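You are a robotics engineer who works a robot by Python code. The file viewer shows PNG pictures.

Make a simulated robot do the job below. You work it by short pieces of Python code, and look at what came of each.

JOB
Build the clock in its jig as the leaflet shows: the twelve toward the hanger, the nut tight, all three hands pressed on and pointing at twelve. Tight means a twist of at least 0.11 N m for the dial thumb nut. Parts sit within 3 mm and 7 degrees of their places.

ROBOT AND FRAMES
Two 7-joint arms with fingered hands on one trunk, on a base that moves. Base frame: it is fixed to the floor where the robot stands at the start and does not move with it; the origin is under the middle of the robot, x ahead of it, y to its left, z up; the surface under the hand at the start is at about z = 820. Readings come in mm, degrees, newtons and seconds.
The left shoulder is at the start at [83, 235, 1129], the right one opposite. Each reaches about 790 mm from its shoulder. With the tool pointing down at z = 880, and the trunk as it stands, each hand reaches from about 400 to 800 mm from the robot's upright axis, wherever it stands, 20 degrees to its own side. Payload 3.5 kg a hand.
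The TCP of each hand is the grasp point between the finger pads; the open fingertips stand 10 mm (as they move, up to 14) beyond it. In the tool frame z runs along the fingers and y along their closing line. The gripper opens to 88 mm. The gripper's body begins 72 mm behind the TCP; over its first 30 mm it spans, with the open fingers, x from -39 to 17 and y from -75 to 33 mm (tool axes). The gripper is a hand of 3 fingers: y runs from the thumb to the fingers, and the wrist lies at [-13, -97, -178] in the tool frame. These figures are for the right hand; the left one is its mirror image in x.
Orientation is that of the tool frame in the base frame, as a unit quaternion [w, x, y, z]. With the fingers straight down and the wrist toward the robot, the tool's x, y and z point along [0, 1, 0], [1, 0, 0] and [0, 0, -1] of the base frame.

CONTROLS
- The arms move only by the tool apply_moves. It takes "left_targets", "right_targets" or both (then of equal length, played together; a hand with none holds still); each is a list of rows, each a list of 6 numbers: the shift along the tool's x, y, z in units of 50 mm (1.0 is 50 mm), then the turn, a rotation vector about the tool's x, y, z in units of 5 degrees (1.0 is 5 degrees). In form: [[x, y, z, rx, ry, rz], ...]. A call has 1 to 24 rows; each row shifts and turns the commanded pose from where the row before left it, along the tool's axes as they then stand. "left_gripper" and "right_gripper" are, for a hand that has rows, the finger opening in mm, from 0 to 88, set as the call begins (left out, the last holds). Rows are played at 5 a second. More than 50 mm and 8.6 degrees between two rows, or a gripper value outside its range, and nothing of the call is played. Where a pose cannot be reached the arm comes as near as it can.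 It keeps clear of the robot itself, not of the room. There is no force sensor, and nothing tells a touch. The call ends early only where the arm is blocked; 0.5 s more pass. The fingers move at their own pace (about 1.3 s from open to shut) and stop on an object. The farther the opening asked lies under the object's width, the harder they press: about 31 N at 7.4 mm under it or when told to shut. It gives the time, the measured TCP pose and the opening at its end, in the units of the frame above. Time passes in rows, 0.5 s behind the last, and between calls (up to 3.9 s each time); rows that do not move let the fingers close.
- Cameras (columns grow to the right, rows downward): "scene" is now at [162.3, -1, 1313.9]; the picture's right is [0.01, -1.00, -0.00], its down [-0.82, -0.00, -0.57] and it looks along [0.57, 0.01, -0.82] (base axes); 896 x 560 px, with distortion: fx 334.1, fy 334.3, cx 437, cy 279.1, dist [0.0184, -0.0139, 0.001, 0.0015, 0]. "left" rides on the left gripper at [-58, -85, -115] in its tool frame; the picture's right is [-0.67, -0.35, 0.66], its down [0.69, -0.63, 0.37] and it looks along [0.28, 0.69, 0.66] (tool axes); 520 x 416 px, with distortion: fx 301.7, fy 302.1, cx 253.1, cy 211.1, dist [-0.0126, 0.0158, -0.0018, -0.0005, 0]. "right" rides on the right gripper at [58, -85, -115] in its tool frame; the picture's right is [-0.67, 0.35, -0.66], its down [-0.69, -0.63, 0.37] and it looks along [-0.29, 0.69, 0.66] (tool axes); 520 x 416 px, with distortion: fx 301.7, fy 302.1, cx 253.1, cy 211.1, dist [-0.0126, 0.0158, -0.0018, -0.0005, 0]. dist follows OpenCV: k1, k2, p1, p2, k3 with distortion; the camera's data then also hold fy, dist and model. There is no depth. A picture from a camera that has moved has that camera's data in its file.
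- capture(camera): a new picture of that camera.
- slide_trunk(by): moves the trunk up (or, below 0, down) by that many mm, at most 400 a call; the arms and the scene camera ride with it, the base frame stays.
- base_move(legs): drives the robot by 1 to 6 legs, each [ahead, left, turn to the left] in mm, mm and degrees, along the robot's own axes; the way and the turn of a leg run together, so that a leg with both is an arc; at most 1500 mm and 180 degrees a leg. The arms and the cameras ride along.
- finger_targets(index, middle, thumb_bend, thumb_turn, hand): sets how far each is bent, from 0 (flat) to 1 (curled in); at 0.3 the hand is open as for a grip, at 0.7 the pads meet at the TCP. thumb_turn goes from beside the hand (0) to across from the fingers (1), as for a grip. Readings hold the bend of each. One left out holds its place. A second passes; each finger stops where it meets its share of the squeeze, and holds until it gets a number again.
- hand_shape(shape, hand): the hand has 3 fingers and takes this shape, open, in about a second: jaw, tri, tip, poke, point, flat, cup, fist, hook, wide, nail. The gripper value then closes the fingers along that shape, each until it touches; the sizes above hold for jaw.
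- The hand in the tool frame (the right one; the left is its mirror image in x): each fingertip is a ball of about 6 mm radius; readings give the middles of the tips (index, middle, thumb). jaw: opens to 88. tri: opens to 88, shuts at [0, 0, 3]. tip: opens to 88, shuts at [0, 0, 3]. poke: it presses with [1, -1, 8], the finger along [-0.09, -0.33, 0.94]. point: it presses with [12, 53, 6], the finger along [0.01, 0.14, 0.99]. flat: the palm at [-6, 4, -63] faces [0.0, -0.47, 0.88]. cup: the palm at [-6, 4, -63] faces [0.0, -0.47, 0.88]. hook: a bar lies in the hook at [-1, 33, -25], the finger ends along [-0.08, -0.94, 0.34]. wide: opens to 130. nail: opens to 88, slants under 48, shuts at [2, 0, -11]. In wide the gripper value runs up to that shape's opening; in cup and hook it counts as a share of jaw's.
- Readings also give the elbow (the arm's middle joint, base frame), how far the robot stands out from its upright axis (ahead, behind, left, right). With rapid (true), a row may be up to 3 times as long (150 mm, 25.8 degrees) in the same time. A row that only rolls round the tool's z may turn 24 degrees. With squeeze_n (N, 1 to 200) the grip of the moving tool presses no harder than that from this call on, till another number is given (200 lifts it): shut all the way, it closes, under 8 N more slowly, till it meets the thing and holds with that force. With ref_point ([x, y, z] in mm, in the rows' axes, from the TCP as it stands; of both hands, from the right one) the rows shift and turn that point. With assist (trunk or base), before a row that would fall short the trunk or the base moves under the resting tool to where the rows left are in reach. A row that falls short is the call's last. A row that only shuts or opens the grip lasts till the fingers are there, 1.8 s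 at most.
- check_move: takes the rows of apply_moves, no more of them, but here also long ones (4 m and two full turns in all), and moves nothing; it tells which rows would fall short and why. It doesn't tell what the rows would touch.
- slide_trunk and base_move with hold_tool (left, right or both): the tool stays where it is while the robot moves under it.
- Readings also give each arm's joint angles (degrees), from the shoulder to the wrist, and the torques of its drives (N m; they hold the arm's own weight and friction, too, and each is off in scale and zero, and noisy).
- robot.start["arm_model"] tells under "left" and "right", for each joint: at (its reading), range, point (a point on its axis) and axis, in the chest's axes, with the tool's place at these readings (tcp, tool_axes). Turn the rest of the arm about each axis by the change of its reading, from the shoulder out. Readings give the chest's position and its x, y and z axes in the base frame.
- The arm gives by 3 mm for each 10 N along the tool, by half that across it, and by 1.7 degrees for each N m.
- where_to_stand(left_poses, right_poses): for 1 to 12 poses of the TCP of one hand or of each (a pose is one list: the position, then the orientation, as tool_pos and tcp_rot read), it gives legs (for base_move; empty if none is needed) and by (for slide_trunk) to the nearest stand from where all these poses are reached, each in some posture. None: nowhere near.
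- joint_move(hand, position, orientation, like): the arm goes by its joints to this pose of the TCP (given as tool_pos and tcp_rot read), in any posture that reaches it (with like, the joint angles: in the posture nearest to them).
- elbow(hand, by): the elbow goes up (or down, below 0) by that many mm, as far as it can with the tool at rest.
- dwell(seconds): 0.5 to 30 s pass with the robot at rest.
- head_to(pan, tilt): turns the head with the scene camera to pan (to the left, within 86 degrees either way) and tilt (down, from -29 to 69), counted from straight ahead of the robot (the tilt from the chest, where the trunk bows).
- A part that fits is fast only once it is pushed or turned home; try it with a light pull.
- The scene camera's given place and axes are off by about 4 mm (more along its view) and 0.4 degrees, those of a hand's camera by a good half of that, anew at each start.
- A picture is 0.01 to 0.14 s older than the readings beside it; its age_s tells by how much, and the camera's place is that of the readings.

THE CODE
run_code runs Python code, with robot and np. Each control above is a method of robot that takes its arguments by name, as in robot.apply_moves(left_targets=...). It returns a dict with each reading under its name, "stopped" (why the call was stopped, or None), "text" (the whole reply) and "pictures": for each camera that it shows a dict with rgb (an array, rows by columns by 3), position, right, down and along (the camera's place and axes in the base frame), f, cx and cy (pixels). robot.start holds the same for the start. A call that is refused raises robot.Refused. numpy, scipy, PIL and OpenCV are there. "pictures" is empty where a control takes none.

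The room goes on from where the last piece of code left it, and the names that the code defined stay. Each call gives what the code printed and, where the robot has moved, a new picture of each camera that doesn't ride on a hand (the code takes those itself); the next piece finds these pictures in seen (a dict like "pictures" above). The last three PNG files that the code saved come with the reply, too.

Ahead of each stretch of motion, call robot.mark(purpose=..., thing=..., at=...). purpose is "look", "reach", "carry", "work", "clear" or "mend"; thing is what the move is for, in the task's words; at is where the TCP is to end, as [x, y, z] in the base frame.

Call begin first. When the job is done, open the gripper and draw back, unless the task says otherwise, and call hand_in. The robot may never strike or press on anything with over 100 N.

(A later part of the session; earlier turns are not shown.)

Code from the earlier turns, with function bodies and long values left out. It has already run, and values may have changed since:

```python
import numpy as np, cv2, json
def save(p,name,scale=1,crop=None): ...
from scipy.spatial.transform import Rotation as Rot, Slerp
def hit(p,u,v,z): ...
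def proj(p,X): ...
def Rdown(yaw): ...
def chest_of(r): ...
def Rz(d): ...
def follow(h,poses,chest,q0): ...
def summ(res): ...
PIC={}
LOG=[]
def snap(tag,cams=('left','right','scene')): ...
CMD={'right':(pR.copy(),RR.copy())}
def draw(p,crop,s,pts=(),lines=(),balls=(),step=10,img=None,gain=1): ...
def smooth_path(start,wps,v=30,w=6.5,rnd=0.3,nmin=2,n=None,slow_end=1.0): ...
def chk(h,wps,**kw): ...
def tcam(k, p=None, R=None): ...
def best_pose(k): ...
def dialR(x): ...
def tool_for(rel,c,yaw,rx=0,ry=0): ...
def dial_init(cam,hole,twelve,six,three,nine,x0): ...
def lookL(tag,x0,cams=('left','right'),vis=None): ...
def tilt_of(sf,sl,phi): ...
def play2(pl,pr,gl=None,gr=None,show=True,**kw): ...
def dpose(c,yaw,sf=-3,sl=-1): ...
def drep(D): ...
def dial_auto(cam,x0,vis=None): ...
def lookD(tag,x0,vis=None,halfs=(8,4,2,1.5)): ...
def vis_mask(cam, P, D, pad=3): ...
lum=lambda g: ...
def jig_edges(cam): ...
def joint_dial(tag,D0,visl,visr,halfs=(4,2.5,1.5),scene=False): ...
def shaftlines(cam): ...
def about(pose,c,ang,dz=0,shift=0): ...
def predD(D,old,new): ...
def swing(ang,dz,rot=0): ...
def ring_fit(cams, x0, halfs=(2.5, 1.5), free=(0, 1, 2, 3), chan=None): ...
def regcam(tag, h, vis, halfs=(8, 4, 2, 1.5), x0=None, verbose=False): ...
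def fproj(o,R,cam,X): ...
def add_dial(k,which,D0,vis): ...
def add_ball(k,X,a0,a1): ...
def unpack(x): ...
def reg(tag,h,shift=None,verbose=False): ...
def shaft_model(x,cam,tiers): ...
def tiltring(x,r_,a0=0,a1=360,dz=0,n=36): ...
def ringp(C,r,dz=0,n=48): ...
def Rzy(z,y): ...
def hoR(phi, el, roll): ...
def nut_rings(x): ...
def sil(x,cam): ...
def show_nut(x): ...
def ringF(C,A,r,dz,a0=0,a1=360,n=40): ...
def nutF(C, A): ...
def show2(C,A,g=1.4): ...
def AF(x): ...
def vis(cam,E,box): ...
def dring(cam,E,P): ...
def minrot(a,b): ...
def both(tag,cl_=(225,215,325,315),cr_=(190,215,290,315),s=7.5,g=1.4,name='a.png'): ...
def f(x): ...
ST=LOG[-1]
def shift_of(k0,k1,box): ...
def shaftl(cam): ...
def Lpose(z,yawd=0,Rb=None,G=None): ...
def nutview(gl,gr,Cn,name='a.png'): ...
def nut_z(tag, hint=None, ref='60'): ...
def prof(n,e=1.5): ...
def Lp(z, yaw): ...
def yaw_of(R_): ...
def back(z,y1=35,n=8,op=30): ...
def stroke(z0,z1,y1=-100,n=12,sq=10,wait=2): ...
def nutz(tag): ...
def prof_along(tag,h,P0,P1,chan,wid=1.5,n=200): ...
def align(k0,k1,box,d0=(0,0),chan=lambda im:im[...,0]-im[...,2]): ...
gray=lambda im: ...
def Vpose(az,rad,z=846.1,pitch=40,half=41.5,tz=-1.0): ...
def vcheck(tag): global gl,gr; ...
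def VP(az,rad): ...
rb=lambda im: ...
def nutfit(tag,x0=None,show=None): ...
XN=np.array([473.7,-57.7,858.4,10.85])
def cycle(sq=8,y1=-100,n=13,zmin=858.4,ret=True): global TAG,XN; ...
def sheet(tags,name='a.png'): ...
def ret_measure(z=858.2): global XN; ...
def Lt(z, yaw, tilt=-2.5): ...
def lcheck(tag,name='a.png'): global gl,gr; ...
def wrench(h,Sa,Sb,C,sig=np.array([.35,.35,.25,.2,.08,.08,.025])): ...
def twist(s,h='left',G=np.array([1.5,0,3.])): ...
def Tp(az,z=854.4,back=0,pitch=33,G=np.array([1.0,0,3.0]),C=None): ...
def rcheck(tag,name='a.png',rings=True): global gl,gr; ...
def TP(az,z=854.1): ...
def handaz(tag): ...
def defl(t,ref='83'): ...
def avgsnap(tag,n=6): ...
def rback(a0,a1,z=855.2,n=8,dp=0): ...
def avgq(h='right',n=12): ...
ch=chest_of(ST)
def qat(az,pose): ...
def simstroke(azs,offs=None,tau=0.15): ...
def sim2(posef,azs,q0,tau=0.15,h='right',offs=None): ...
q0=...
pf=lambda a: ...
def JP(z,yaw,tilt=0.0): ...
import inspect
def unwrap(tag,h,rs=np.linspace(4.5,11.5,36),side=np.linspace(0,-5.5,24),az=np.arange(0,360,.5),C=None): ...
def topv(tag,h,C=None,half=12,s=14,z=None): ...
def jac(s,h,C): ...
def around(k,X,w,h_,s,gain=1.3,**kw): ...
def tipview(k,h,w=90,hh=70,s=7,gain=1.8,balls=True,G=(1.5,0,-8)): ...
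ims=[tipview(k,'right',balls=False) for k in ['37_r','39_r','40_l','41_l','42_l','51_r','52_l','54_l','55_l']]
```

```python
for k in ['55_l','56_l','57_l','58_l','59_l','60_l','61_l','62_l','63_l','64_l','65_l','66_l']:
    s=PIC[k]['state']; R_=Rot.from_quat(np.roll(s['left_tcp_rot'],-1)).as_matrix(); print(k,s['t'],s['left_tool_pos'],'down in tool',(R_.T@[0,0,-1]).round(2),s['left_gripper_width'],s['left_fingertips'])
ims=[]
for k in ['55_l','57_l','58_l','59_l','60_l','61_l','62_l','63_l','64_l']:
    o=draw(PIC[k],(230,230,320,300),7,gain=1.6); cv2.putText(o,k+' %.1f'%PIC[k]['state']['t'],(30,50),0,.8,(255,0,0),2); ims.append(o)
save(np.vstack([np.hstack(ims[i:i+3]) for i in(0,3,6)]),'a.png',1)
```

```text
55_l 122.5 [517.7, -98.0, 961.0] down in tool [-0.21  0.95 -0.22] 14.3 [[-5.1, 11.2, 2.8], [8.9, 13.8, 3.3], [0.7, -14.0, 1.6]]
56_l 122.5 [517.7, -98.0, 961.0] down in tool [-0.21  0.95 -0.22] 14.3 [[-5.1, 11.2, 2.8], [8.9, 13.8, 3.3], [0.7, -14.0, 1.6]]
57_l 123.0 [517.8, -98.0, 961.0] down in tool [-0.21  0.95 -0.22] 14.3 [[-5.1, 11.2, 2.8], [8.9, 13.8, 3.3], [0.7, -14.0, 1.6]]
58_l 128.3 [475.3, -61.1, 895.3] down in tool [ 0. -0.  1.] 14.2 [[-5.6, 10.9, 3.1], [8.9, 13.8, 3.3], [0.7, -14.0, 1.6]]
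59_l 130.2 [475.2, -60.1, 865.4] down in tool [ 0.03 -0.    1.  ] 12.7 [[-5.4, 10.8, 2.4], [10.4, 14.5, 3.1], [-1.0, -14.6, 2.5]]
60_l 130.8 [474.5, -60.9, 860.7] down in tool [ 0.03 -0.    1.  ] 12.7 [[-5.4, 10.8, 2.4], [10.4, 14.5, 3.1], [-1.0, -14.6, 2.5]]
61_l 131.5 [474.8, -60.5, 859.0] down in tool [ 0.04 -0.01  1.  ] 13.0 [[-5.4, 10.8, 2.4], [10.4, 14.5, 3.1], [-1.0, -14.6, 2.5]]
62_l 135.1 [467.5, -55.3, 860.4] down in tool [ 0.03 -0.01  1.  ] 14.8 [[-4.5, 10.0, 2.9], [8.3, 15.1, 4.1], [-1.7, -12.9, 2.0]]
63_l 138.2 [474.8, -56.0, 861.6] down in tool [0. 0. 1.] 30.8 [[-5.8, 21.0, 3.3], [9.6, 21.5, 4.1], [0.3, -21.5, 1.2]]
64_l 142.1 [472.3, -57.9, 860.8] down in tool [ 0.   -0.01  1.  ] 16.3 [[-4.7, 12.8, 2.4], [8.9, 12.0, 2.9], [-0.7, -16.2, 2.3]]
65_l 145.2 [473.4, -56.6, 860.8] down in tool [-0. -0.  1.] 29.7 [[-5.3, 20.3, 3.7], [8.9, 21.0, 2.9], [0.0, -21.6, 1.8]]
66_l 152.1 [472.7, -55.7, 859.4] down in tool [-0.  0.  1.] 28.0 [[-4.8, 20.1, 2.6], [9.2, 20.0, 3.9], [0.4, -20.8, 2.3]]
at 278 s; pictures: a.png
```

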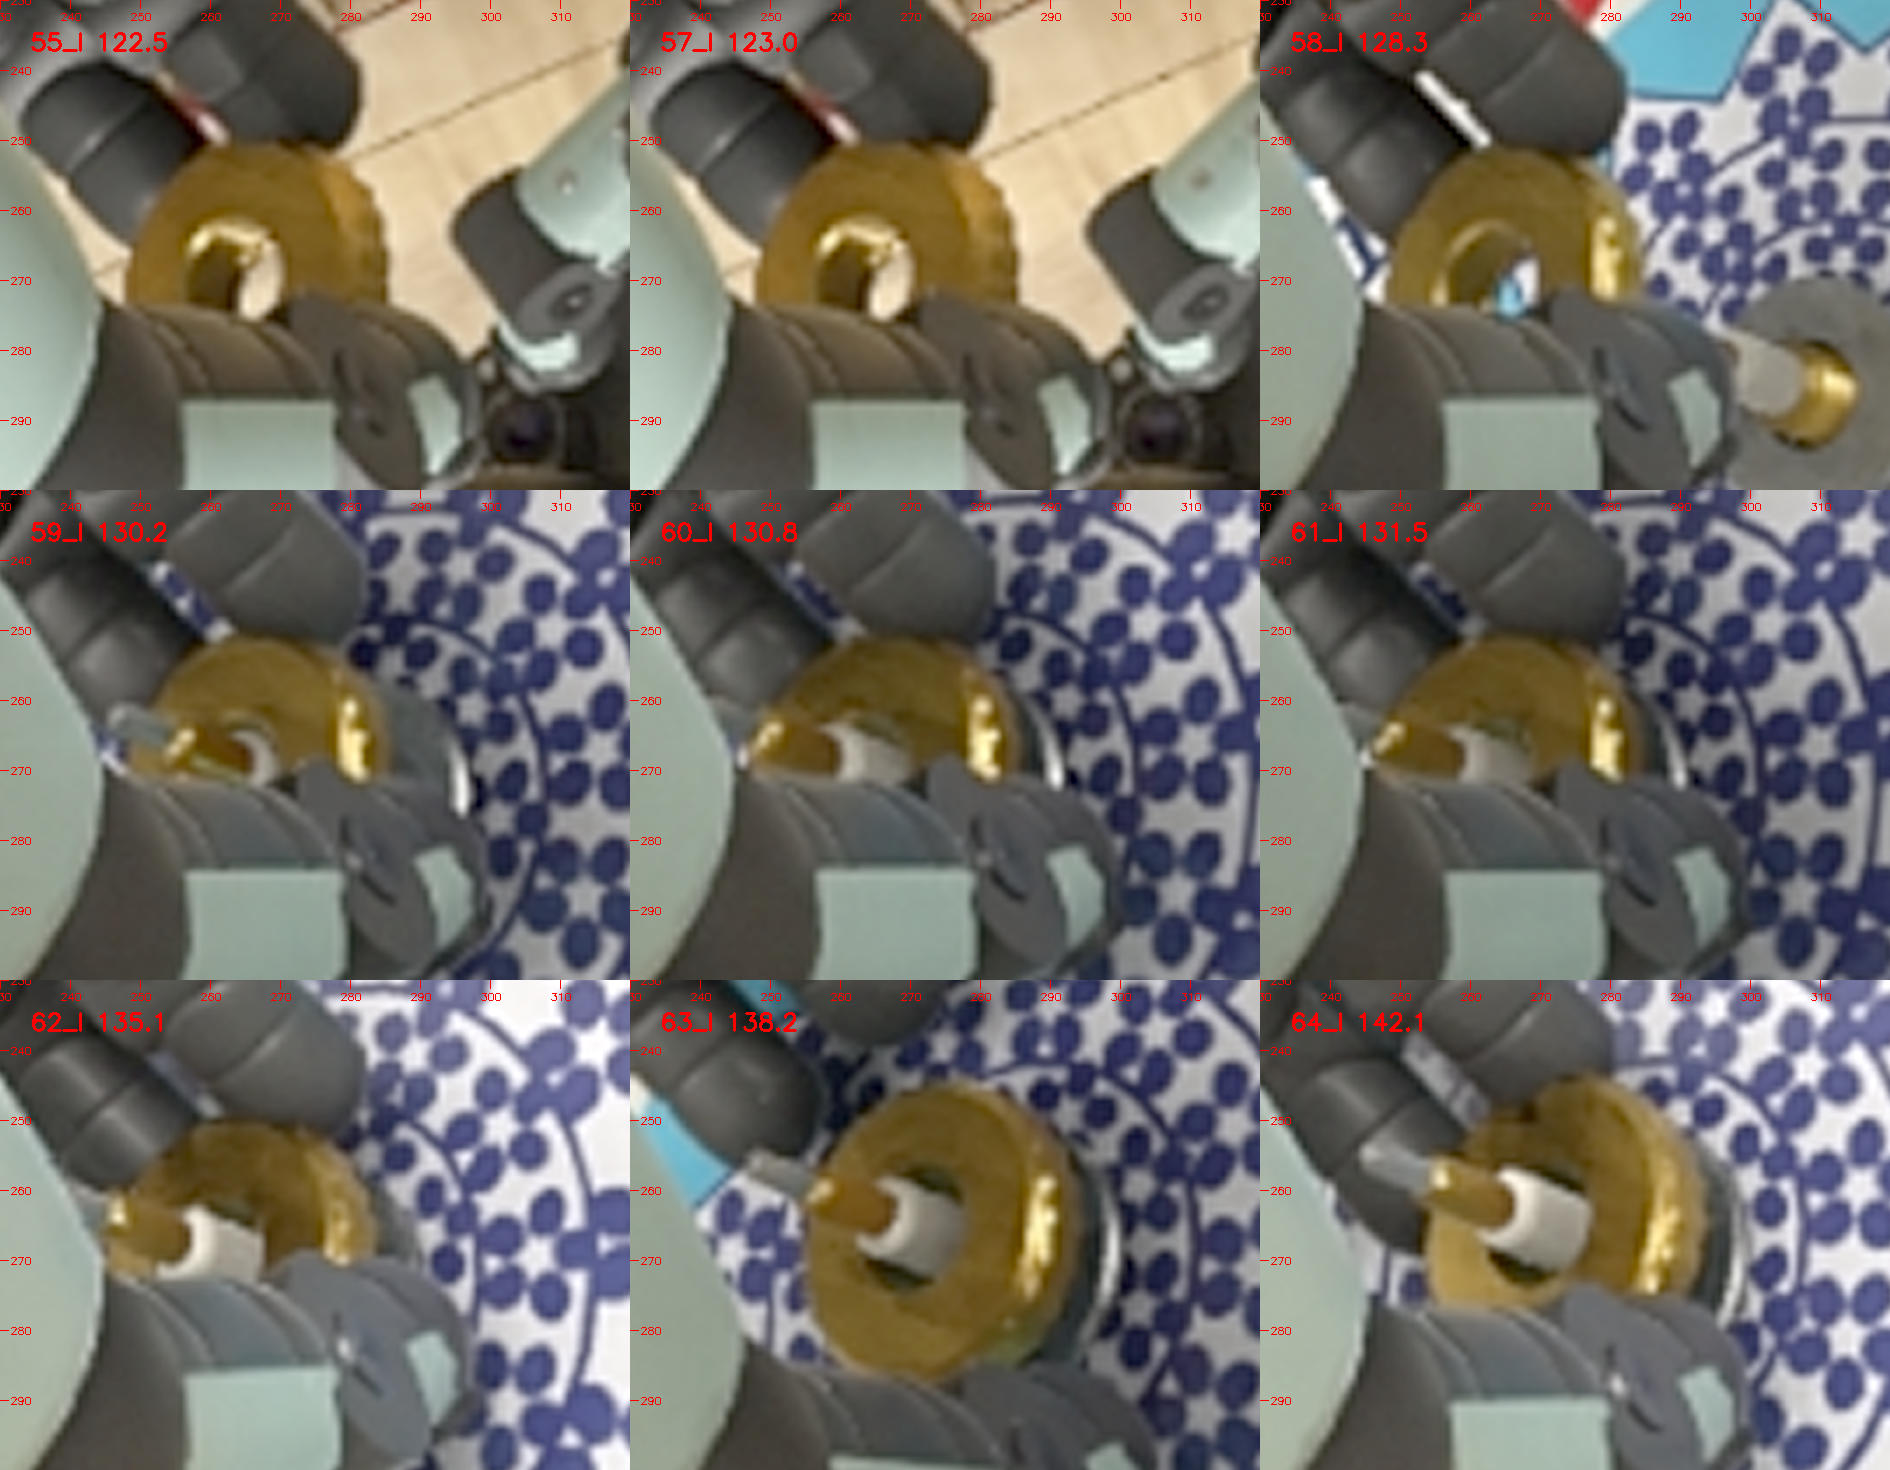

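```python
from scipy.optimize import least_squares
def handR(psi,al,ro=0): return Rz(psi)@Rot.from_euler('YX',[-al,ro],degrees=True).as_matrix()
def hand_parts(P,S):
    # P: x,y,z (hub bottom centre), yaw, pitch up, roll ; S: r,H,w0,s1,w1,L,t
    r_,H,w0,s1,w1,L,t=S[:7]; R_=handR(*P[3:6]); a=np.linspace(0,2*np.pi,48,endpoint=False); ch=0.4
    hub=np.vstack([np.c_[rr*np.cos(a),rr*np.sin(a),np.full(48,z)] for rr,z in((r_-ch,0),(r_,ch),(r_,H-ch),(r_-ch,H))])
    bl=np.array([[s,sg*w,z] for s,w in((r_-1,w0),(s1,w1),(L,0.15)) for sg in(-1,1) for z in(0,t)])
    return [P[:3]+hub@R_.T,P[:3]+bl@R_.T]
def render_mask(c,parts,box,ss=6,blur=.7):
    x0,y0,x1,y1=box; m=np.zeros(((y1-y0)*ss,(x1-x0)*ss),np.uint8)
    for X in parts:
        u=((proj(c,X)-[x0,y0])*ss-.5).astype(np.float32); hull=cv2.convexHull(u)[:,0]
        cv2.fillConvexPoly(m,(hull*16).round().astype(np.int32),255,cv2.LINE_AA,4)
    m=cv2.resize(m.astype(np.float32)/255,(x1-x0,y1-y0),interpolation=cv2.INTER_AREA); m=np.clip(m,0,1)
    return cv2.GaussianBlur(m,(0,0),blur)
def darkness(c,box,k=15,fg=45):
    x0,y0,x1,y1=box; im=np.asarray(c.get('avg',c['rgb'])).astype(np.float32); G=im[...,0]
    bg=cv2.morphologyEx(G,cv2.MORPH_CLOSE,cv2.getStructuringElement(cv2.MORPH_ELLIPSE,(k,k)))
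    return np.clip((bg-G)/(bg-fg).clip(20),0,1)[y0:y1,x0:x1]
def outline(P,S):
    r_,H,w0,s1,w1,L,t=S[:7]; R_=handR(*P[3:6]); a=np.linspace(0,2*np.pi,49)
    Ls=[P[:3]+np.c_[r_*np.cos(a),r_*np.sin(a),np.full(49,z)]@R_.T for z in(0,H)]
    Ls.append(P[:3]+np.array([[r_-1,w0,t],[s1,w1,t],[L,0,t],[s1,-w1,t],[r_-1,-w0,t]])@R_.T)
    if len(S)>7: Ls.append(P[:3]+np.c_[S[7]*np.cos(a),S[7]*np.sin(a),np.full(49,H)]@R_.T)
    return Ls
def bcam(k):
    p,R_=best_pose(k); c=tcam(k,p,R_)
    if 'avg' in PIC[k]: c['avg']=PIC[k]['avg']
    return c
SM=np.array([6,7,2,44,3.5,66,1.2,2.]); PM=np.array([628.5,-242,826,-158,13,0.])
ims=[]
for k in['33_r','25_r','53_l','38_r']:
    c=bcam(k); u=proj(c,np.vstack(hand_parts(PM,SM))); m=u.mean(0)*0+(u.min(0)+u.max(0))/2; m=m.astype(int)
    w_,h_,s=(160,140,5) if k!='53_l' else (80,70,10)
    ims.append(draw(c,(m[0]-w_//2,m[1]-h_//2,m[0]+w_//2,m[1]+h_//2),s,lines=outline(PM,SM),gain=1.8))
save(np.vstack([np.hstack(ims[:2]),np.hstack(ims[2:])]),'a.png',1)
```

```text
at 278 s; pictures: a.png
```

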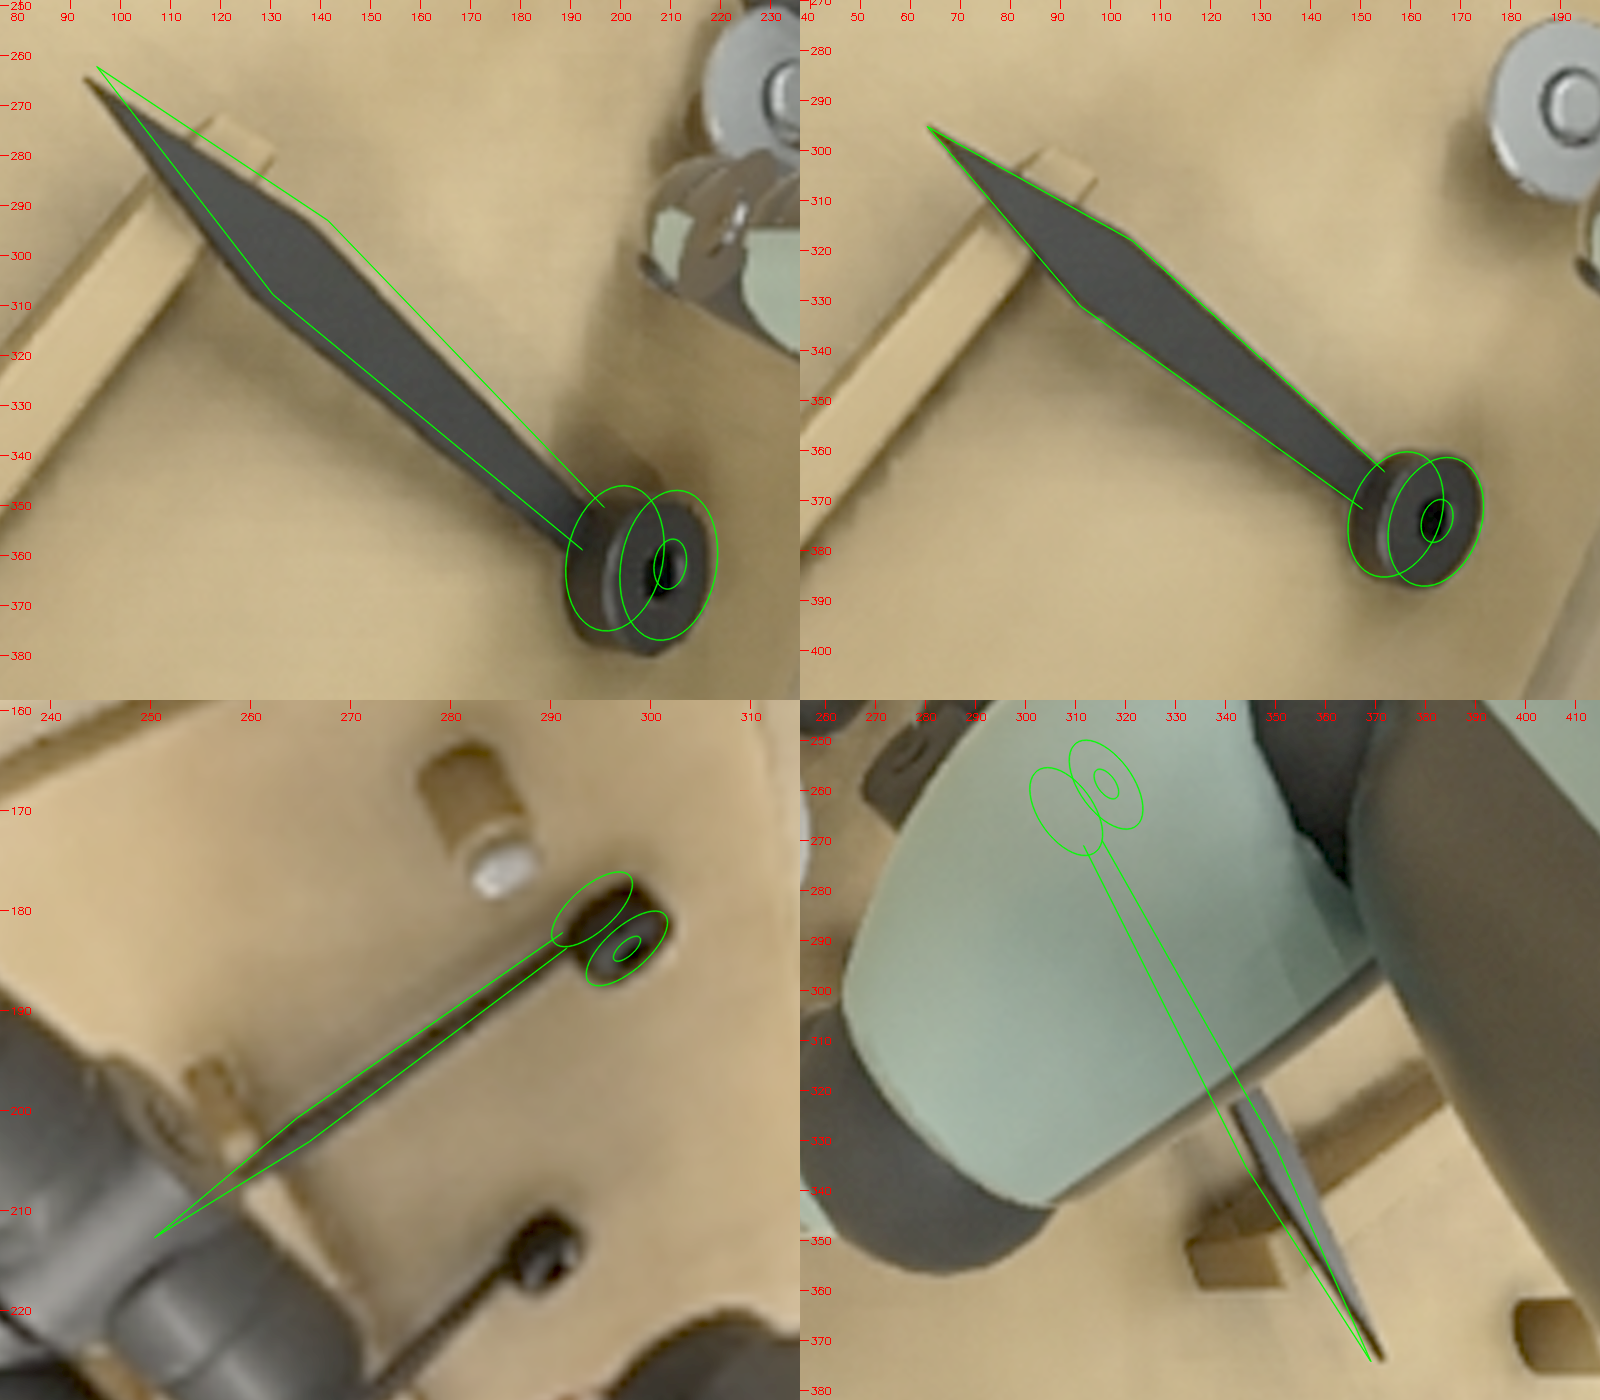

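```python
def fit_hand(views,P0,S0,freeP=(0,1,2,3,4),freeS=(),offs=1.5,extra=None,blur=.7,verbose=True,k=41):
    # views: (cam, box, weightmask or None, darkness or None)
    P0=np.array(P0,float); S0=np.array(S0,float); nP,nS=len(freeP),len(freeS)
    D=[(v[3] if len(v)>3 and v[3] is not None else darkness(v[0],v[1],k)) for v in views]
    def unpack(x):
        P=P0.copy();S=S0.copy();P[list(freeP)]+=x[:nP];S[list(freeS)]+=x[nP:nP+nS]; return P,S,x[nP+nS:].reshape(-1,2)
    def res(x,bl,extra_bl):
        P,S,O=unpack(x); parts=hand_parts(P,S); out=[]
        for i,v in enumerate(views):
            c=dict(v[0]); 
            if offs: c['cx']=c['cx']+O[i,0]; c['cy']=c['cy']+O[i,1]
            e=render_mask(c,parts,v[1],blur=bl)-D[i]
            if extra_bl: e=cv2.GaussianBlur(e,(0,0),extra_bl)
            out.append((e*Wm[i]).ravel())
        if offs: out.append(O.ravel()/offs*.3)
        if extra: out.append(np.atleast_1d(extra(P,S)))
        return np.concatenate(out)
    x=np.zeros(nP+nS+(2*len(views) if offs else 0))
    for eb,dil in((1.5,11),(0,5),(0,5)):
        P,S,O=unpack(x); Wm=[]
        for i,v in enumerate(views):
            c=dict(v[0]); 
            if offs: c['cx']=c['cx']+O[i,0]; c['cy']=c['cy']+O[i,1]
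            m=(render_mask(c,hand_parts(P,S),v[1])>.2).astype(np.uint8); m=cv2.dilate(m,np.ones((dil,dil))).astype(np.float32)
            Wm.append(m*(1 if v[2] is None else v[2]))
        for it in range(6):
            r0=res(x,blur,eb); J=np.array([(res(x+d*.15,blur,eb)-res(x-d*.15,blur,eb))/.3 for d in np.eye(len(x))]).T
            w_=1/np.sqrt(1+(r0/.3)**2); dx=-np.linalg.solve((J*w_[:,None]).T@(J*w_[:,None])+1e-3*np.eye(len(x)),(J*w_[:,None]).T@(r0*w_)); x=x+np.clip(dx,-2,2)
            if np.abs(dx).max()<.02: break
    P,S,O=unpack(x)
    if verbose: print('P',P,'S',S,'O',O.ravel(),'sd',(np.sqrt(np.diag(np.linalg.inv(J.T@J+1e-6*np.eye(len(x)))))*.15)[:nP+nS],'cost',(r0**2).sum().round(1))
    return P,S,O
V=[(bcam('33_r'),(85,255,230,390),None),(bcam('25_r'),(55,285,185,395),None)]
m=np.ones((40,50),np.float32); V.append((bcam('53_l'),(262,168,312,208),m,darkness(bcam('53_l'),(262,168,312,208),21,25)))
m=np.ones((58,45),np.float32); V.append((bcam('38_r'),(340,350,385,380),None,darkness(bcam('38_r'),(340,350,385,380),15,80)))
PM,SM,O=fit_hand(V,PM,SM,freeS=(0,1,2,3,4,5))
ims=[]
for v,o_ in zip(V,O):
    c=dict(v[0]); c['cx']+=o_[0]; c['cy']+=o_[1]; m=proj(c,PM[:3]+[0,0,3]).astype(int)
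    ims.append(draw(c,(m[0]-25,m[1]-22,m[0]+25,m[1]+22),12,lines=outline(PM,SM),gain=2.2))
save(np.hstack(ims[:3]),'a.png',1)
```

```text
P [ 635.14 -235.05  810.91 -158.07   14.36    0.  ] S [ 7.53  9.22  3.54 51.79  4.17 72.27  1.2   2.  ] O [-3.43 -0.63 -4.97 -0.24 -1.02 15.01 27.56  1.6 ] sd [0.2  0.13 0.31 0.03 0.09 0.02 0.05 0.02 0.13 0.01 0.14] cost 468.1
at 278 s; pictures: a.png
```

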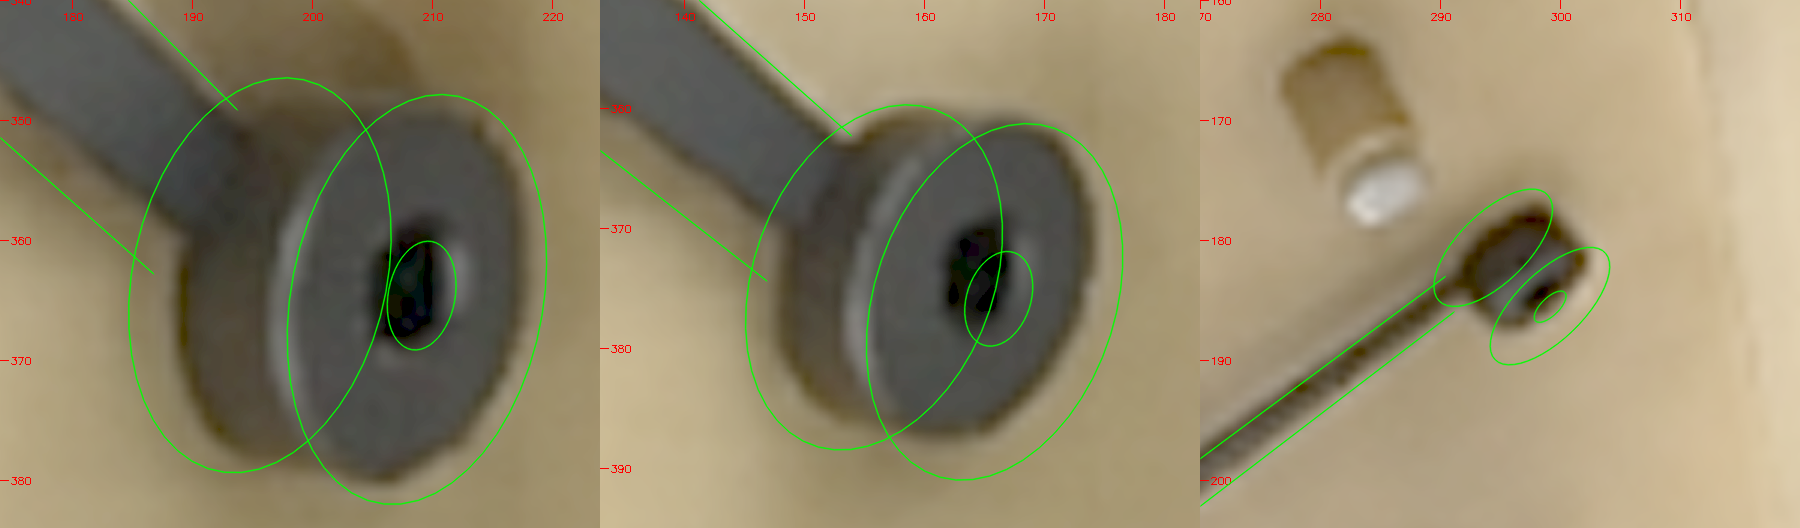

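```python
from scipy.ndimage import map_coordinates
def hand_local(S,ch=.3):
    r_,H,w0,s1,w1,L,t=S[:7]; a=np.linspace(0,2*np.pi,72,endpoint=False)
    hub=np.vstack([np.c_[rr*np.cos(a),rr*np.sin(a),np.full(72,z)] for rr,z in((r_-ch,0),(r_,ch),(r_,H-ch),(r_-ch,H))])
    bl=np.array([[s,sg*w,z] for s,w in((r_-1,w0),(s1,w1),(L,0.15)) for sg in(-1,1) for z in(0,t)])
    return [hub,bl]
def sil_samples(c,P,S,step=1.5):
    # samples of the outline: (part, vertex i, vertex j, fraction, outward normal)
    R_=handR(*P[3:6]); U=[proj(c,P[:3]+X@R_.T) for X in hand_local(S)]; Hs=[cv2.convexHull(u.astype(np.float32),returnPoints=False).ravel() for u in U]; out=[]
    for k in(0,1):
        u=U[k]; idx=Hs[k]; cen=u[idx].mean(0); other=U[1-k][Hs[1-k]].astype(np.float32); acc=0
        for i,j in zip(idx,np.roll(idx,-1)):
            d=u[j]-u[i]; l=np.linalg.norm(d)
            if l<1e-6: continue
            n=np.array([d[1],-d[0]])/l; n*=np.sign(n@(u[i]-cen))
            while acc<l:
                f=acc/l; q=u[i]+f*d
                if cv2.pointPolygonTest(other,(float(q[0]),float(q[1])),True)<-2: out.append((k,i,j,f,n[0],n[1]))
                acc+=step
            acc-=l
    return np.array(out)
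def sil_pts(c,P,S,A):
    R_=handR(*P[3:6]); U=[proj(c,P[:3]+X@R_.T) for X in hand_local(S)]; U=np.vstack(U); o=np.where(A[:,0]==1,288,0)
    return U[(A[:,1]+o).astype(int)]*(1-A[:,3:4])+U[(A[:,2]+o).astype(int)]*A[:,3:4]
def fit_hand(views,P0,S0,freeP=(0,1,2,3,4),freeS=(),offs=1.0,extra=None,halfs=(4,2.5,1.5,1.5),thr=12,verbose=True,chan=lambda im:im[...,0],smax=None):
    # views: (cam, keep(u)->bool or None)
    P0=np.array(P0,float); S0=np.array(S0,float); nP,nS=len(freeP),len(freeS)
    Gs=[chan(np.asarray(v[0].get('avg',v[0]['rgb'])).astype(np.float32)) for v in views]
    def unpack(x):
        P=P0.copy();S=S0.copy();P[list(freeP)]+=x[:nP];S[list(freeS)]+=x[nP:nP+nS]; return P,S,(x[nP+nS:].reshape(-1,2) if offs else np.zeros((len(views),2)))
    x=np.zeros(nP+nS+(2*len(views) if offs else 0))
    for half in halfs:
        P,S,O=unpack(x); E=[]
        for v,G,o in zip(views,Gs,O):
            A=sil_samples(v[0],P,S); u=sil_pts(v[0],P,S,A)+o; n=A[:,4:6]; ts=np.arange(-half,half+.01,.1)
            q=u[:,None]+ts[None,:,None]*n[:,None]; f=lambda q:map_coordinates(G,[q[...,1]-.5,q[...,0]-.5],order=3,mode='nearest')
            g=f(q+.5*n[:,None])-f(q-.5*n[:,None]); b=g.argmax(1); e=q[np.arange(len(b)),b]
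            ok=(g.max(1)>thr)&(b>0)&(b<len(ts)-1)&(e[:,0]>2)&(e[:,1]>2)&(e[:,0]<G.shape[1]-2)&(e[:,1]<G.shape[0]-2)
            if v[1] is not None: ok&=v[1](e)
            E.append((A[ok],e[ok]))
        def res(x):
            P,S,O=unpack(x); out=[((sil_pts(v[0],P,S,A)+o-e)*A[:,4:6]).sum(1) for v,(A,e),o in zip(views,E,O) if len(A)]
            if offs: out.append(O.ravel()/offs*.4)
            if extra: out.append(np.atleast_1d(extra(P,S)))
            out.append(x[:nP+nS]*.01)
            return np.concatenate(out)
        sol=least_squares(res,x,loss='soft_l1',f_scale=.35,diff_step=None,x_scale=1.); x=sol.x
    P,S,O=unpack(x); J=sol.jac
    if verbose: print('P',P,'S',S,'O',O.ravel(),'\n  sd',(np.sqrt(np.diag(np.linalg.inv(J.T@J+1e-6*np.eye(len(x)))))*.4)[:nP+nS],'n',[len(e[0]) for e in E],'mad',np.median(np.abs(sol.fun)).round(2))
    return P,S,O,E
def boxk(x0,y0,x1,y1): return lambda u:(u[:,0]>x0)&(u[:,0]<x1)&(u[:,1]>y0)&(u[:,1]<y1)
SM=np.array([6,6.5,2,44,3.5,66,1.2,2.]); PM=np.array([628.5,-242,826,-158,13,0.])
V=[(bcam('33_r'),None),(bcam('25_r'),None),(bcam('32_r'),None),(bcam('53_l'),boxk(264,168,312,208)),(bcam('38_r'),boxk(340,328,385,380))]
PM,SM,O,E=fit_hand(V,PM,SM,freeS=(0,1,2,3,4,5,6),offs=1.5)
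ims=[]
for v,o_,e in zip(V,O,E):
    c=dict(v[0]); c['cx']+=o_[0]; c['cy']+=o_[1]; m=proj(c,PM[:3]+[0,0,3]).astype(int)
    im=draw(c,(m[0]-25,m[1]-22,m[0]+25,m[1]+22),12,lines=outline(PM,SM),gain=2.2)
    for q in e[1]: cv2.circle(im,tuple(int(a) for a in (q-m+[25,22])*12),2,(255,0,0),-1)
    ims.append(im)
save(np.hstack([ims[0],ims[1],ims[3]]),'a.png',1)
```

```text
P [ 628.77 -244.02  827.61 -158.51   12.1     0.  ] S [ 6.25  6.21  1.89 44.46  3.42 63.84  1.38  2.  ] O [ 1.1  -0.36  2.5  -2.61  1.33 -0.32  1.36 -0.73  0.9  -0.1 ] 
  sd [0.54 0.58 0.92 0.09 0.21 0.05 0.1  0.03 0.34 0.03 0.47 0.08] n [222, 196, 214, 60, 54] mad 0.09
at 278 s; pictures: a.png
```

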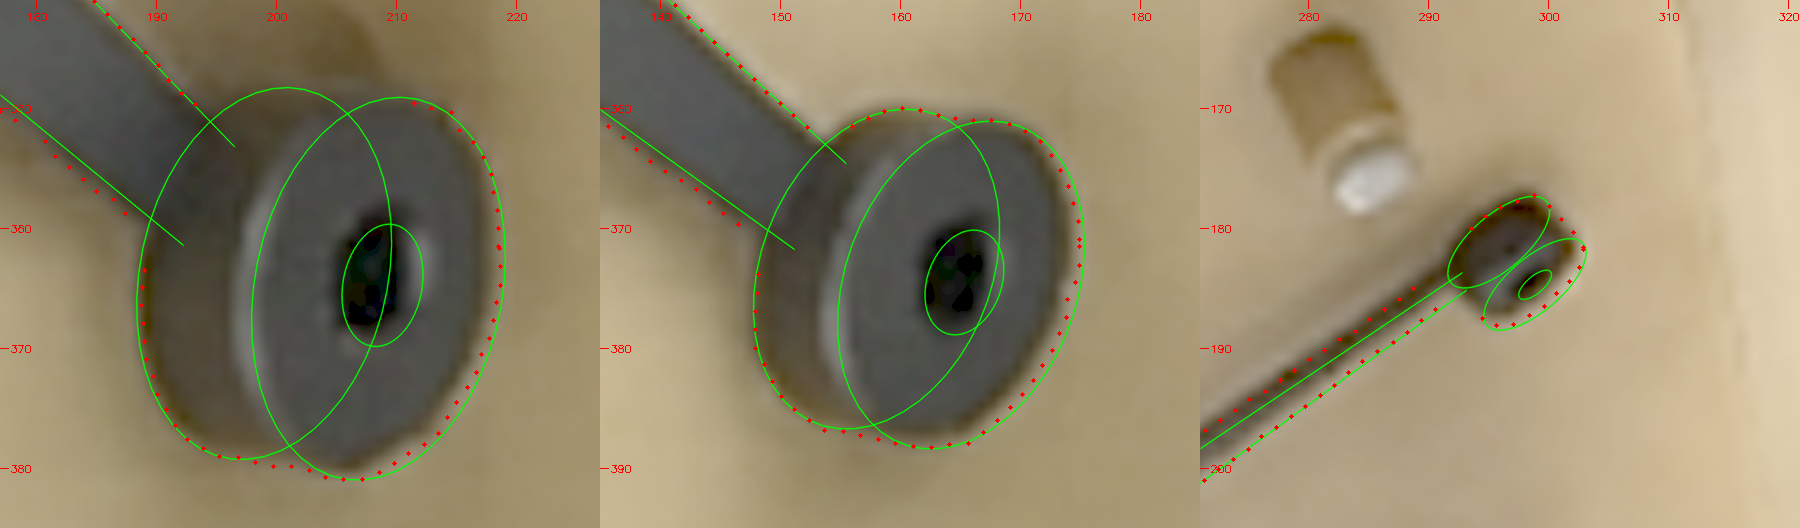

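```python
def scam(k):
    c=dict(PIC[k]); return c
acc=[np.asarray(robot.capture(camera='scene')['pictures']['scene']['rgb']).astype(np.float32) for i in range(8)]
snap('106',('scene',)); PIC['106_s']['avg']=np.mean(acc,0)
SH_=np.array([6.25,6.3,2.2,31,4,46,1.3,3.]); PH=np.array([635.5,-323,826.8,-147,18,0.])
ims=[]
for k,c in[('51_r',bcam('51_r')),('53_l',bcam('53_l')),('0_s',scam('0_s')),('106_s',scam('106_s'))]:
    u=proj(c,np.vstack(hand_parts(PH,SH_))); m=((u.min(0)+u.max(0))/2).astype(int)
    w_,h_,s=(100,80,8) if k=='51_r' else (50,40,16)
    m[1]=min(m[1],np.asarray(c['rgb']).shape[0]-h_//2)
    ims.append(draw(c,(m[0]-w_//2,m[1]-h_//2,m[0]+w_//2,m[1]+h_//2),s,lines=outline(PH,SH_),gain=1.8,img=c.get('avg')))
save(np.vstack([np.hstack(ims[:2]),np.hstack(ims[2:])]),'a.png',1)
```

```text
at 278 s; pictures: a.png
```

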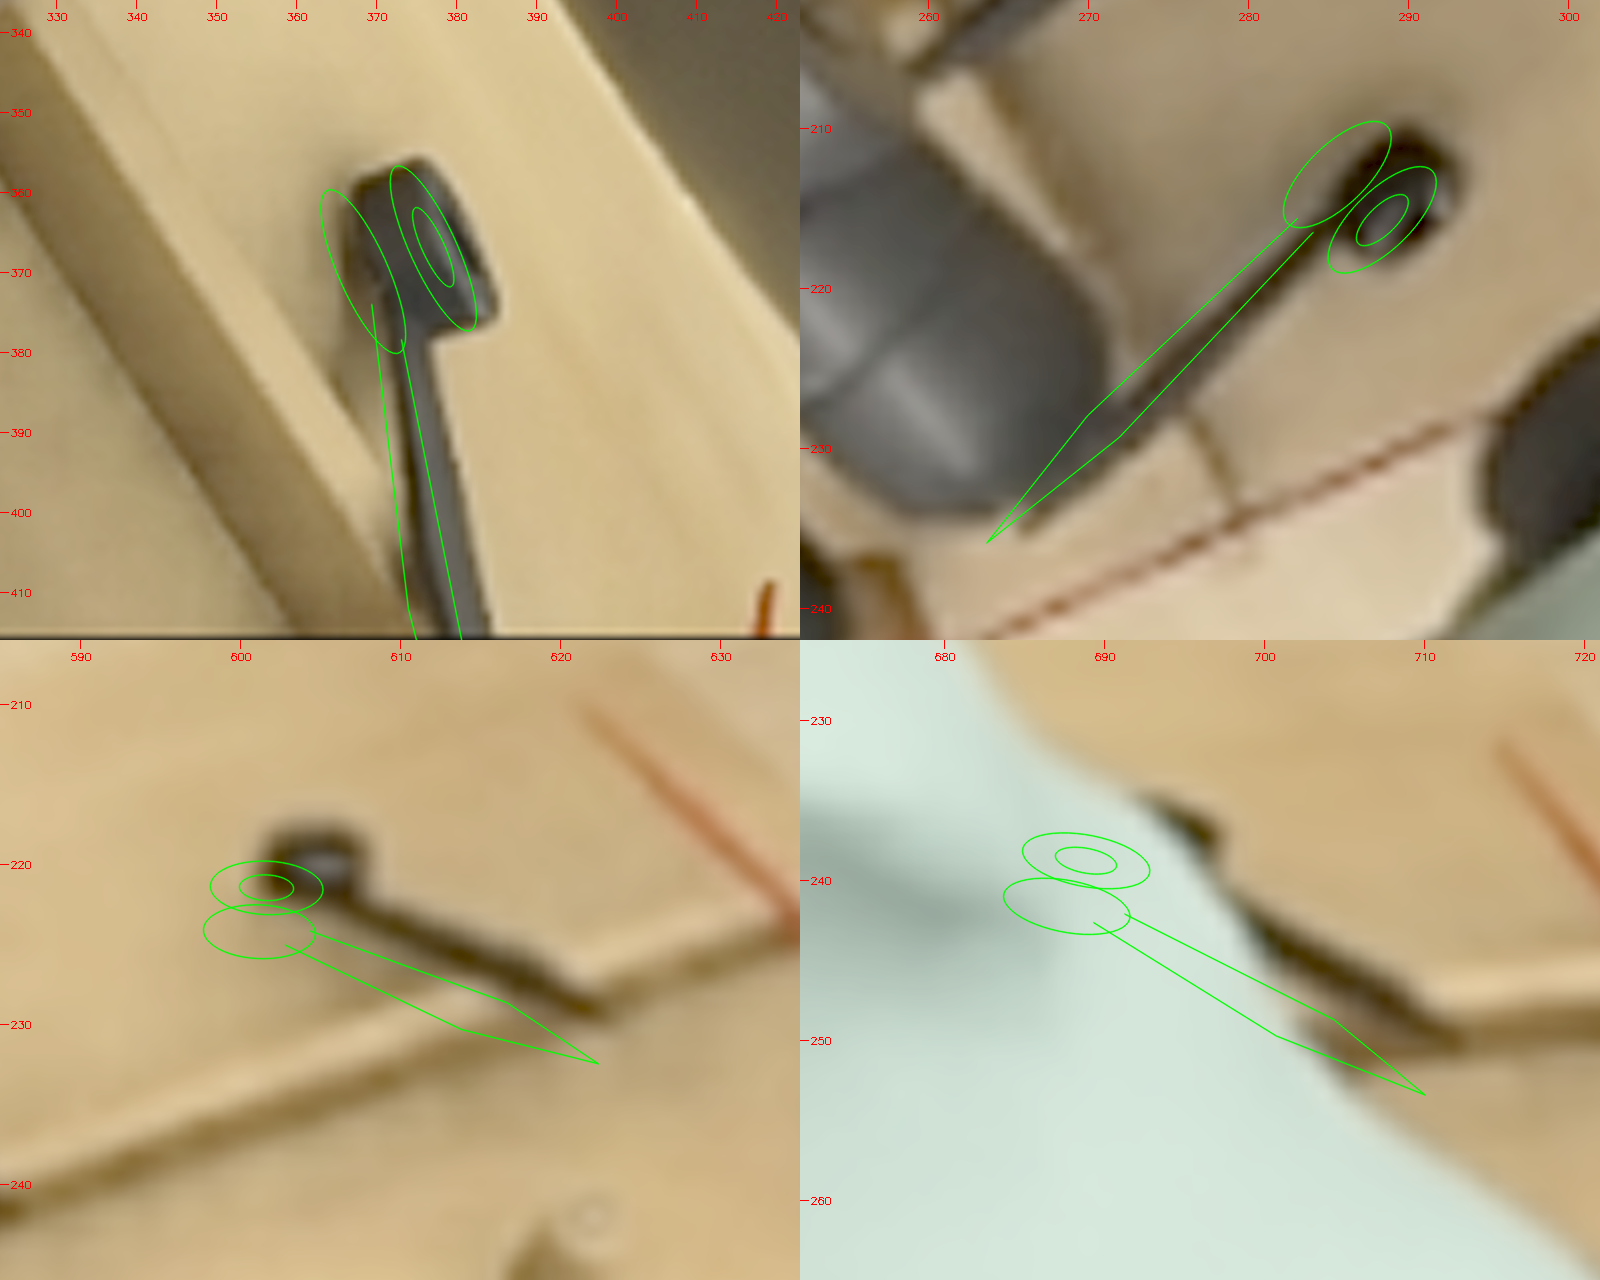

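```python
src=inspect.getsource(fit_hand).replace("[q[...,1]-.5,q[...,0]-.5]","[q[...,1],q[...,0]]")
_fh_src=src; exec(src)
V=[(bcam('33_r'),None),(bcam('25_r'),None),(bcam('32_r'),None),(bcam('53_l'),boxk(264,168,312,208)),(bcam('38_r'),boxk(340,328,385,380))]
onboard=lambda P,S:(P[2]-(S[0]-.3)*np.sin(np.radians(P[4]))-824.6)/1.0*.4
PM,SM,O,E=fit_hand(V,PM,SM,freeS=(0,1,2,3,4,5,6),offs=1.5,extra=onboard)
PH=np.array([637.5,-325,827.3,-147,19,0.]); SH_=np.array([6.25,6.3,2.2,30,4,44,1.3,3.])
c0=scam('0_s'); c0['cx']+=2.; c0['cy']-=2
V=[(bcam('51_r'),None),(bcam('49_r'),None),(bcam('48_r'),None),(bcam('53_l'),lambda u:(u[:,0]>273)),(c0,None)]
PH,SH_,O,E=fit_hand(V,PH,SH_,freeS=(0,1,2,3,4,5),offs=2,extra=lambda P,S:[onboard(P,S),(S[3]-.69*S[5])*.3,(S[5]-44)*.1],halfs=(3,2.5,1.5,1.5))
ims=[]
for v,o_,e in zip(V,O,E):
    c=dict(v[0]); c['cx']+=o_[0]; c['cy']+=o_[1]; u=proj(c,np.vstack(hand_parts(PH,SH_))); m=((u.min(0)+u.max(0))/2).astype(int); w_,h_,s=(100,80,8) if c['cam']=='right' else (50,40,16)
    m[1]=min(m[1],np.asarray(c['rgb']).shape[0]-h_//2)
    im=draw(c,(m[0]-w_//2,m[1]-h_//2,m[0]+w_//2,m[1]+h_//2),s,lines=outline(PH,SH_),gain=1.5)
    for q in e[1]: cv2.circle(im,tuple(int(a) for a in (q-m+[w_//2,h_//2])*s),2,(255,0,0),-1)
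    ims.append(im)
save(np.vstack([np.hstack(ims[:2]),np.hstack(ims[3:5])]),'a.png',1)
```

```text
P [ 628.67 -243.74  826.57 -158.45   12.28    0.  ] S [ 6.31  6.17  1.93 44.69  3.46 64.43  1.24  2.  ] O [ 1.59 -0.33  2.58 -2.58  1.8  -0.29  1.2  -0.44  2.58  0.  ] 
  sd [0.57 0.65 0.89 0.09 0.2  0.05 0.1  0.03 0.35 0.03 0.47 0.08] n [222, 196, 214, 59, 56] mad 0.1
P [ 638.52 -323.7   827.46 -153.99   20.86    0.  ] S [ 6.41  6.16  2.47 30.83  4.65 45.2   1.3   3.  ] O [-0.03 -0.34 -0.33 -0.98  1.7   0.06  0.15 -0.06  1.31  0.8 ] 
  sd [2.12 1.09 1.15 1.58 0.69 0.08 0.11 0.17 1.19 0.17 1.23] n [74, 75, 74, 33, 32] mad 0.09
at 278 s; pictures: a.png
```

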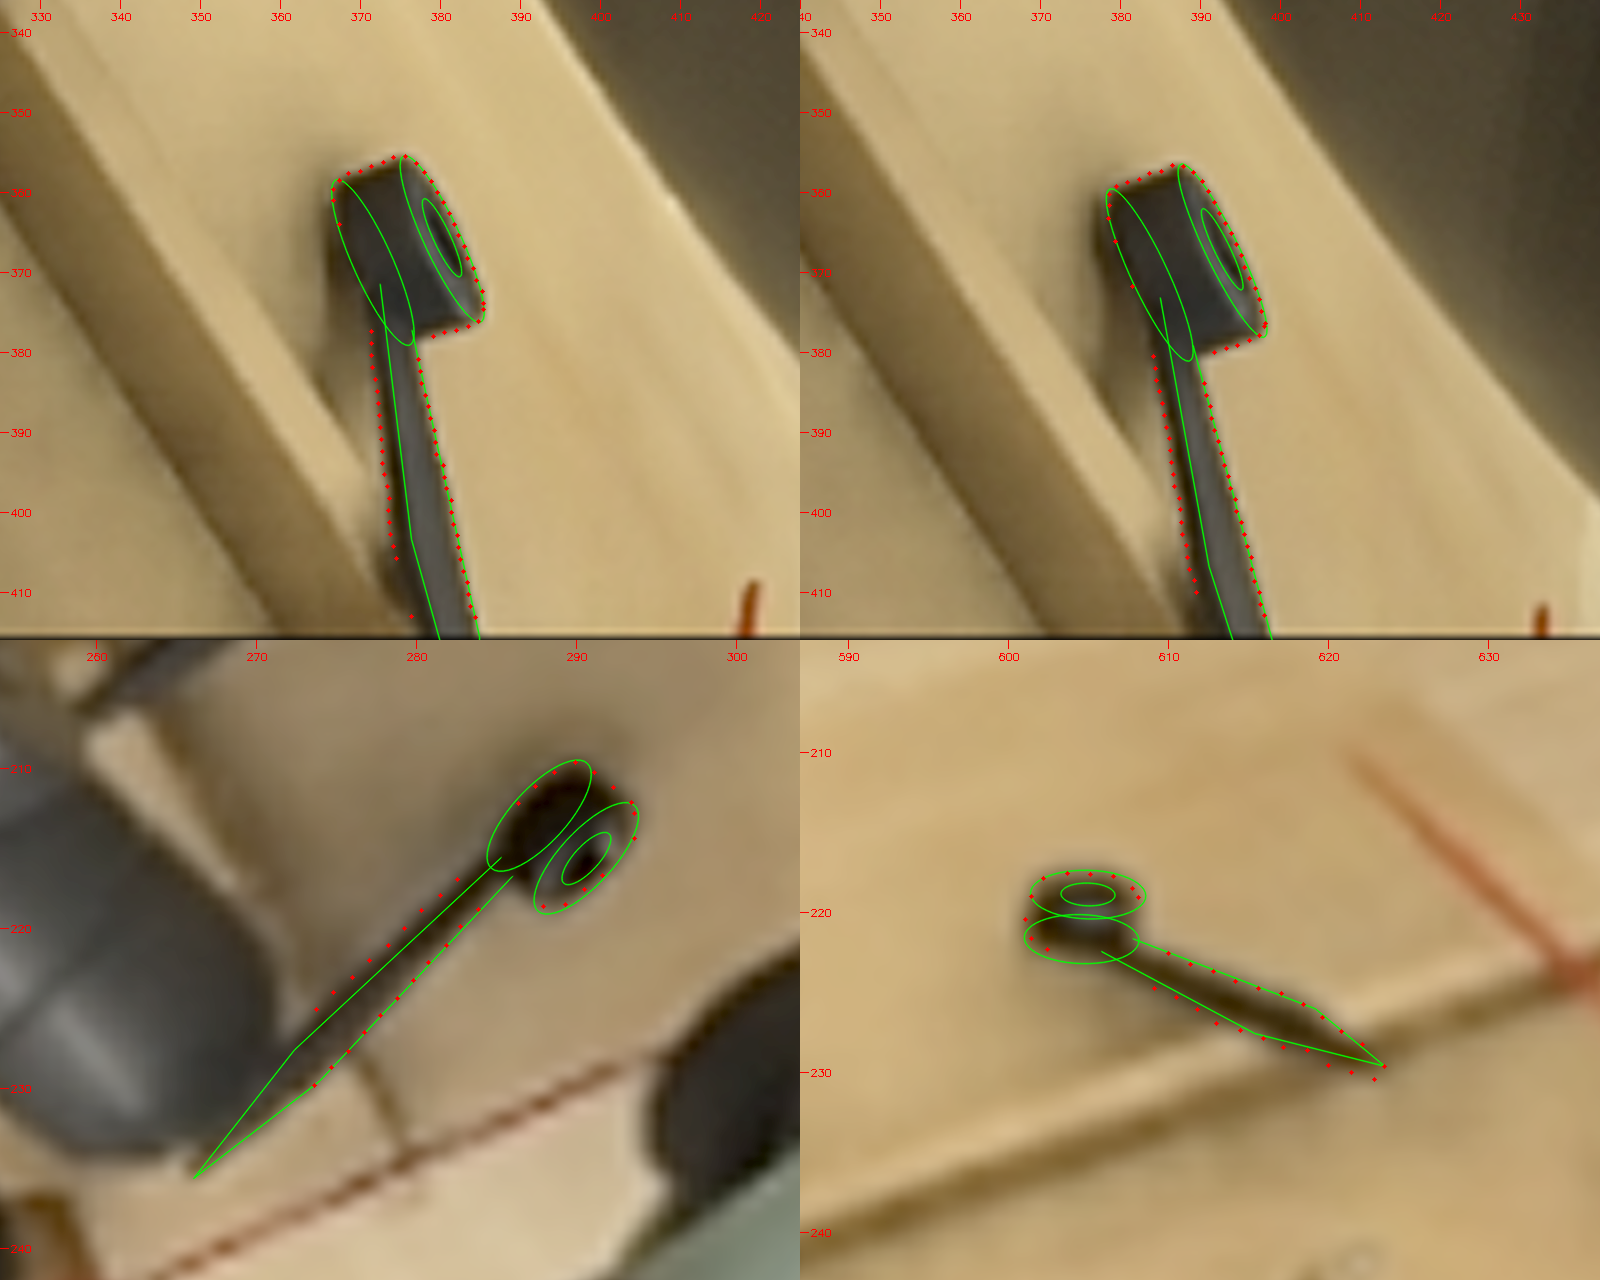

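```python
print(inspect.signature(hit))
print('leaflet bottom right',hit(PIC['106_s'],(528,179),821),'bottom left',hit(PIC['106_s'],(335,196),821))
ch=chest_of(ST); q0=np.array(ST['right_joint angles'])
print([ (j['range']) for j in robot.start['arm_model']['right']['joints']] if 'joints' in robot.start['arm_model']['right'] else robot.start['arm_model']['right'].keys())
GH=np.array([-1.8,0.6,2.6])
def HP(xy,z,yaw): R_=Rdown(yaw); return (np.r_[xy[:2],z]-R_@GH,R_)
for yp,ypl in((-64,113.7),(-56,121.7)):
    A=[(CMD['right'][0]+[0,0,36],Rdown(30)),(np.array([535,-150,905.]),Rdown(5)),HP(PH,862,yp)]
    pa=smooth_path(CMD['right'],A,v=38,w=7.5); ra=follow('right',pa,ch,q0); print(len(pa),summ(ra),np.round(ra[-1][0]))
    pb=smooth_path(pa[-1],[HP(PH,831,yp)]); rb=follow('right',pb,ch,ra[-1][0]); print(summ(rb),np.round(rb[-1][0]))
    pc=smooth_path(pb[-1],[HP(PH,860,yp),HP([580,-230],895,(yp+ypl)/2-5),HP([500,-95],895,ypl-10),HP(XN,890,ypl),HP(XN,860,ypl)],v=38,w=7.5); rc=follow('right',pc,ch,rb[-1][0]); print(len(pc),summ(rc),np.round(rc[-1][0]))
    print(np.round([r[0] for r in rc][::4]))
chk('right',[(CMD['right'][0]+[0,0,36],Rdown(30)),(np.array([535,-150,905.]),Rdown(5)),HP(PH,862,-62),HP(PH,831,-62)],v=38,w=7.5)
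```

```text
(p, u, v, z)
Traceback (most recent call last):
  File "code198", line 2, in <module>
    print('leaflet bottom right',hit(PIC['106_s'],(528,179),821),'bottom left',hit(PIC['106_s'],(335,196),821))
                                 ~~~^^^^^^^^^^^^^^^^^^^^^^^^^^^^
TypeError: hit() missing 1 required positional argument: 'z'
at 278 s; pictures: none, as the robot has not moved
```

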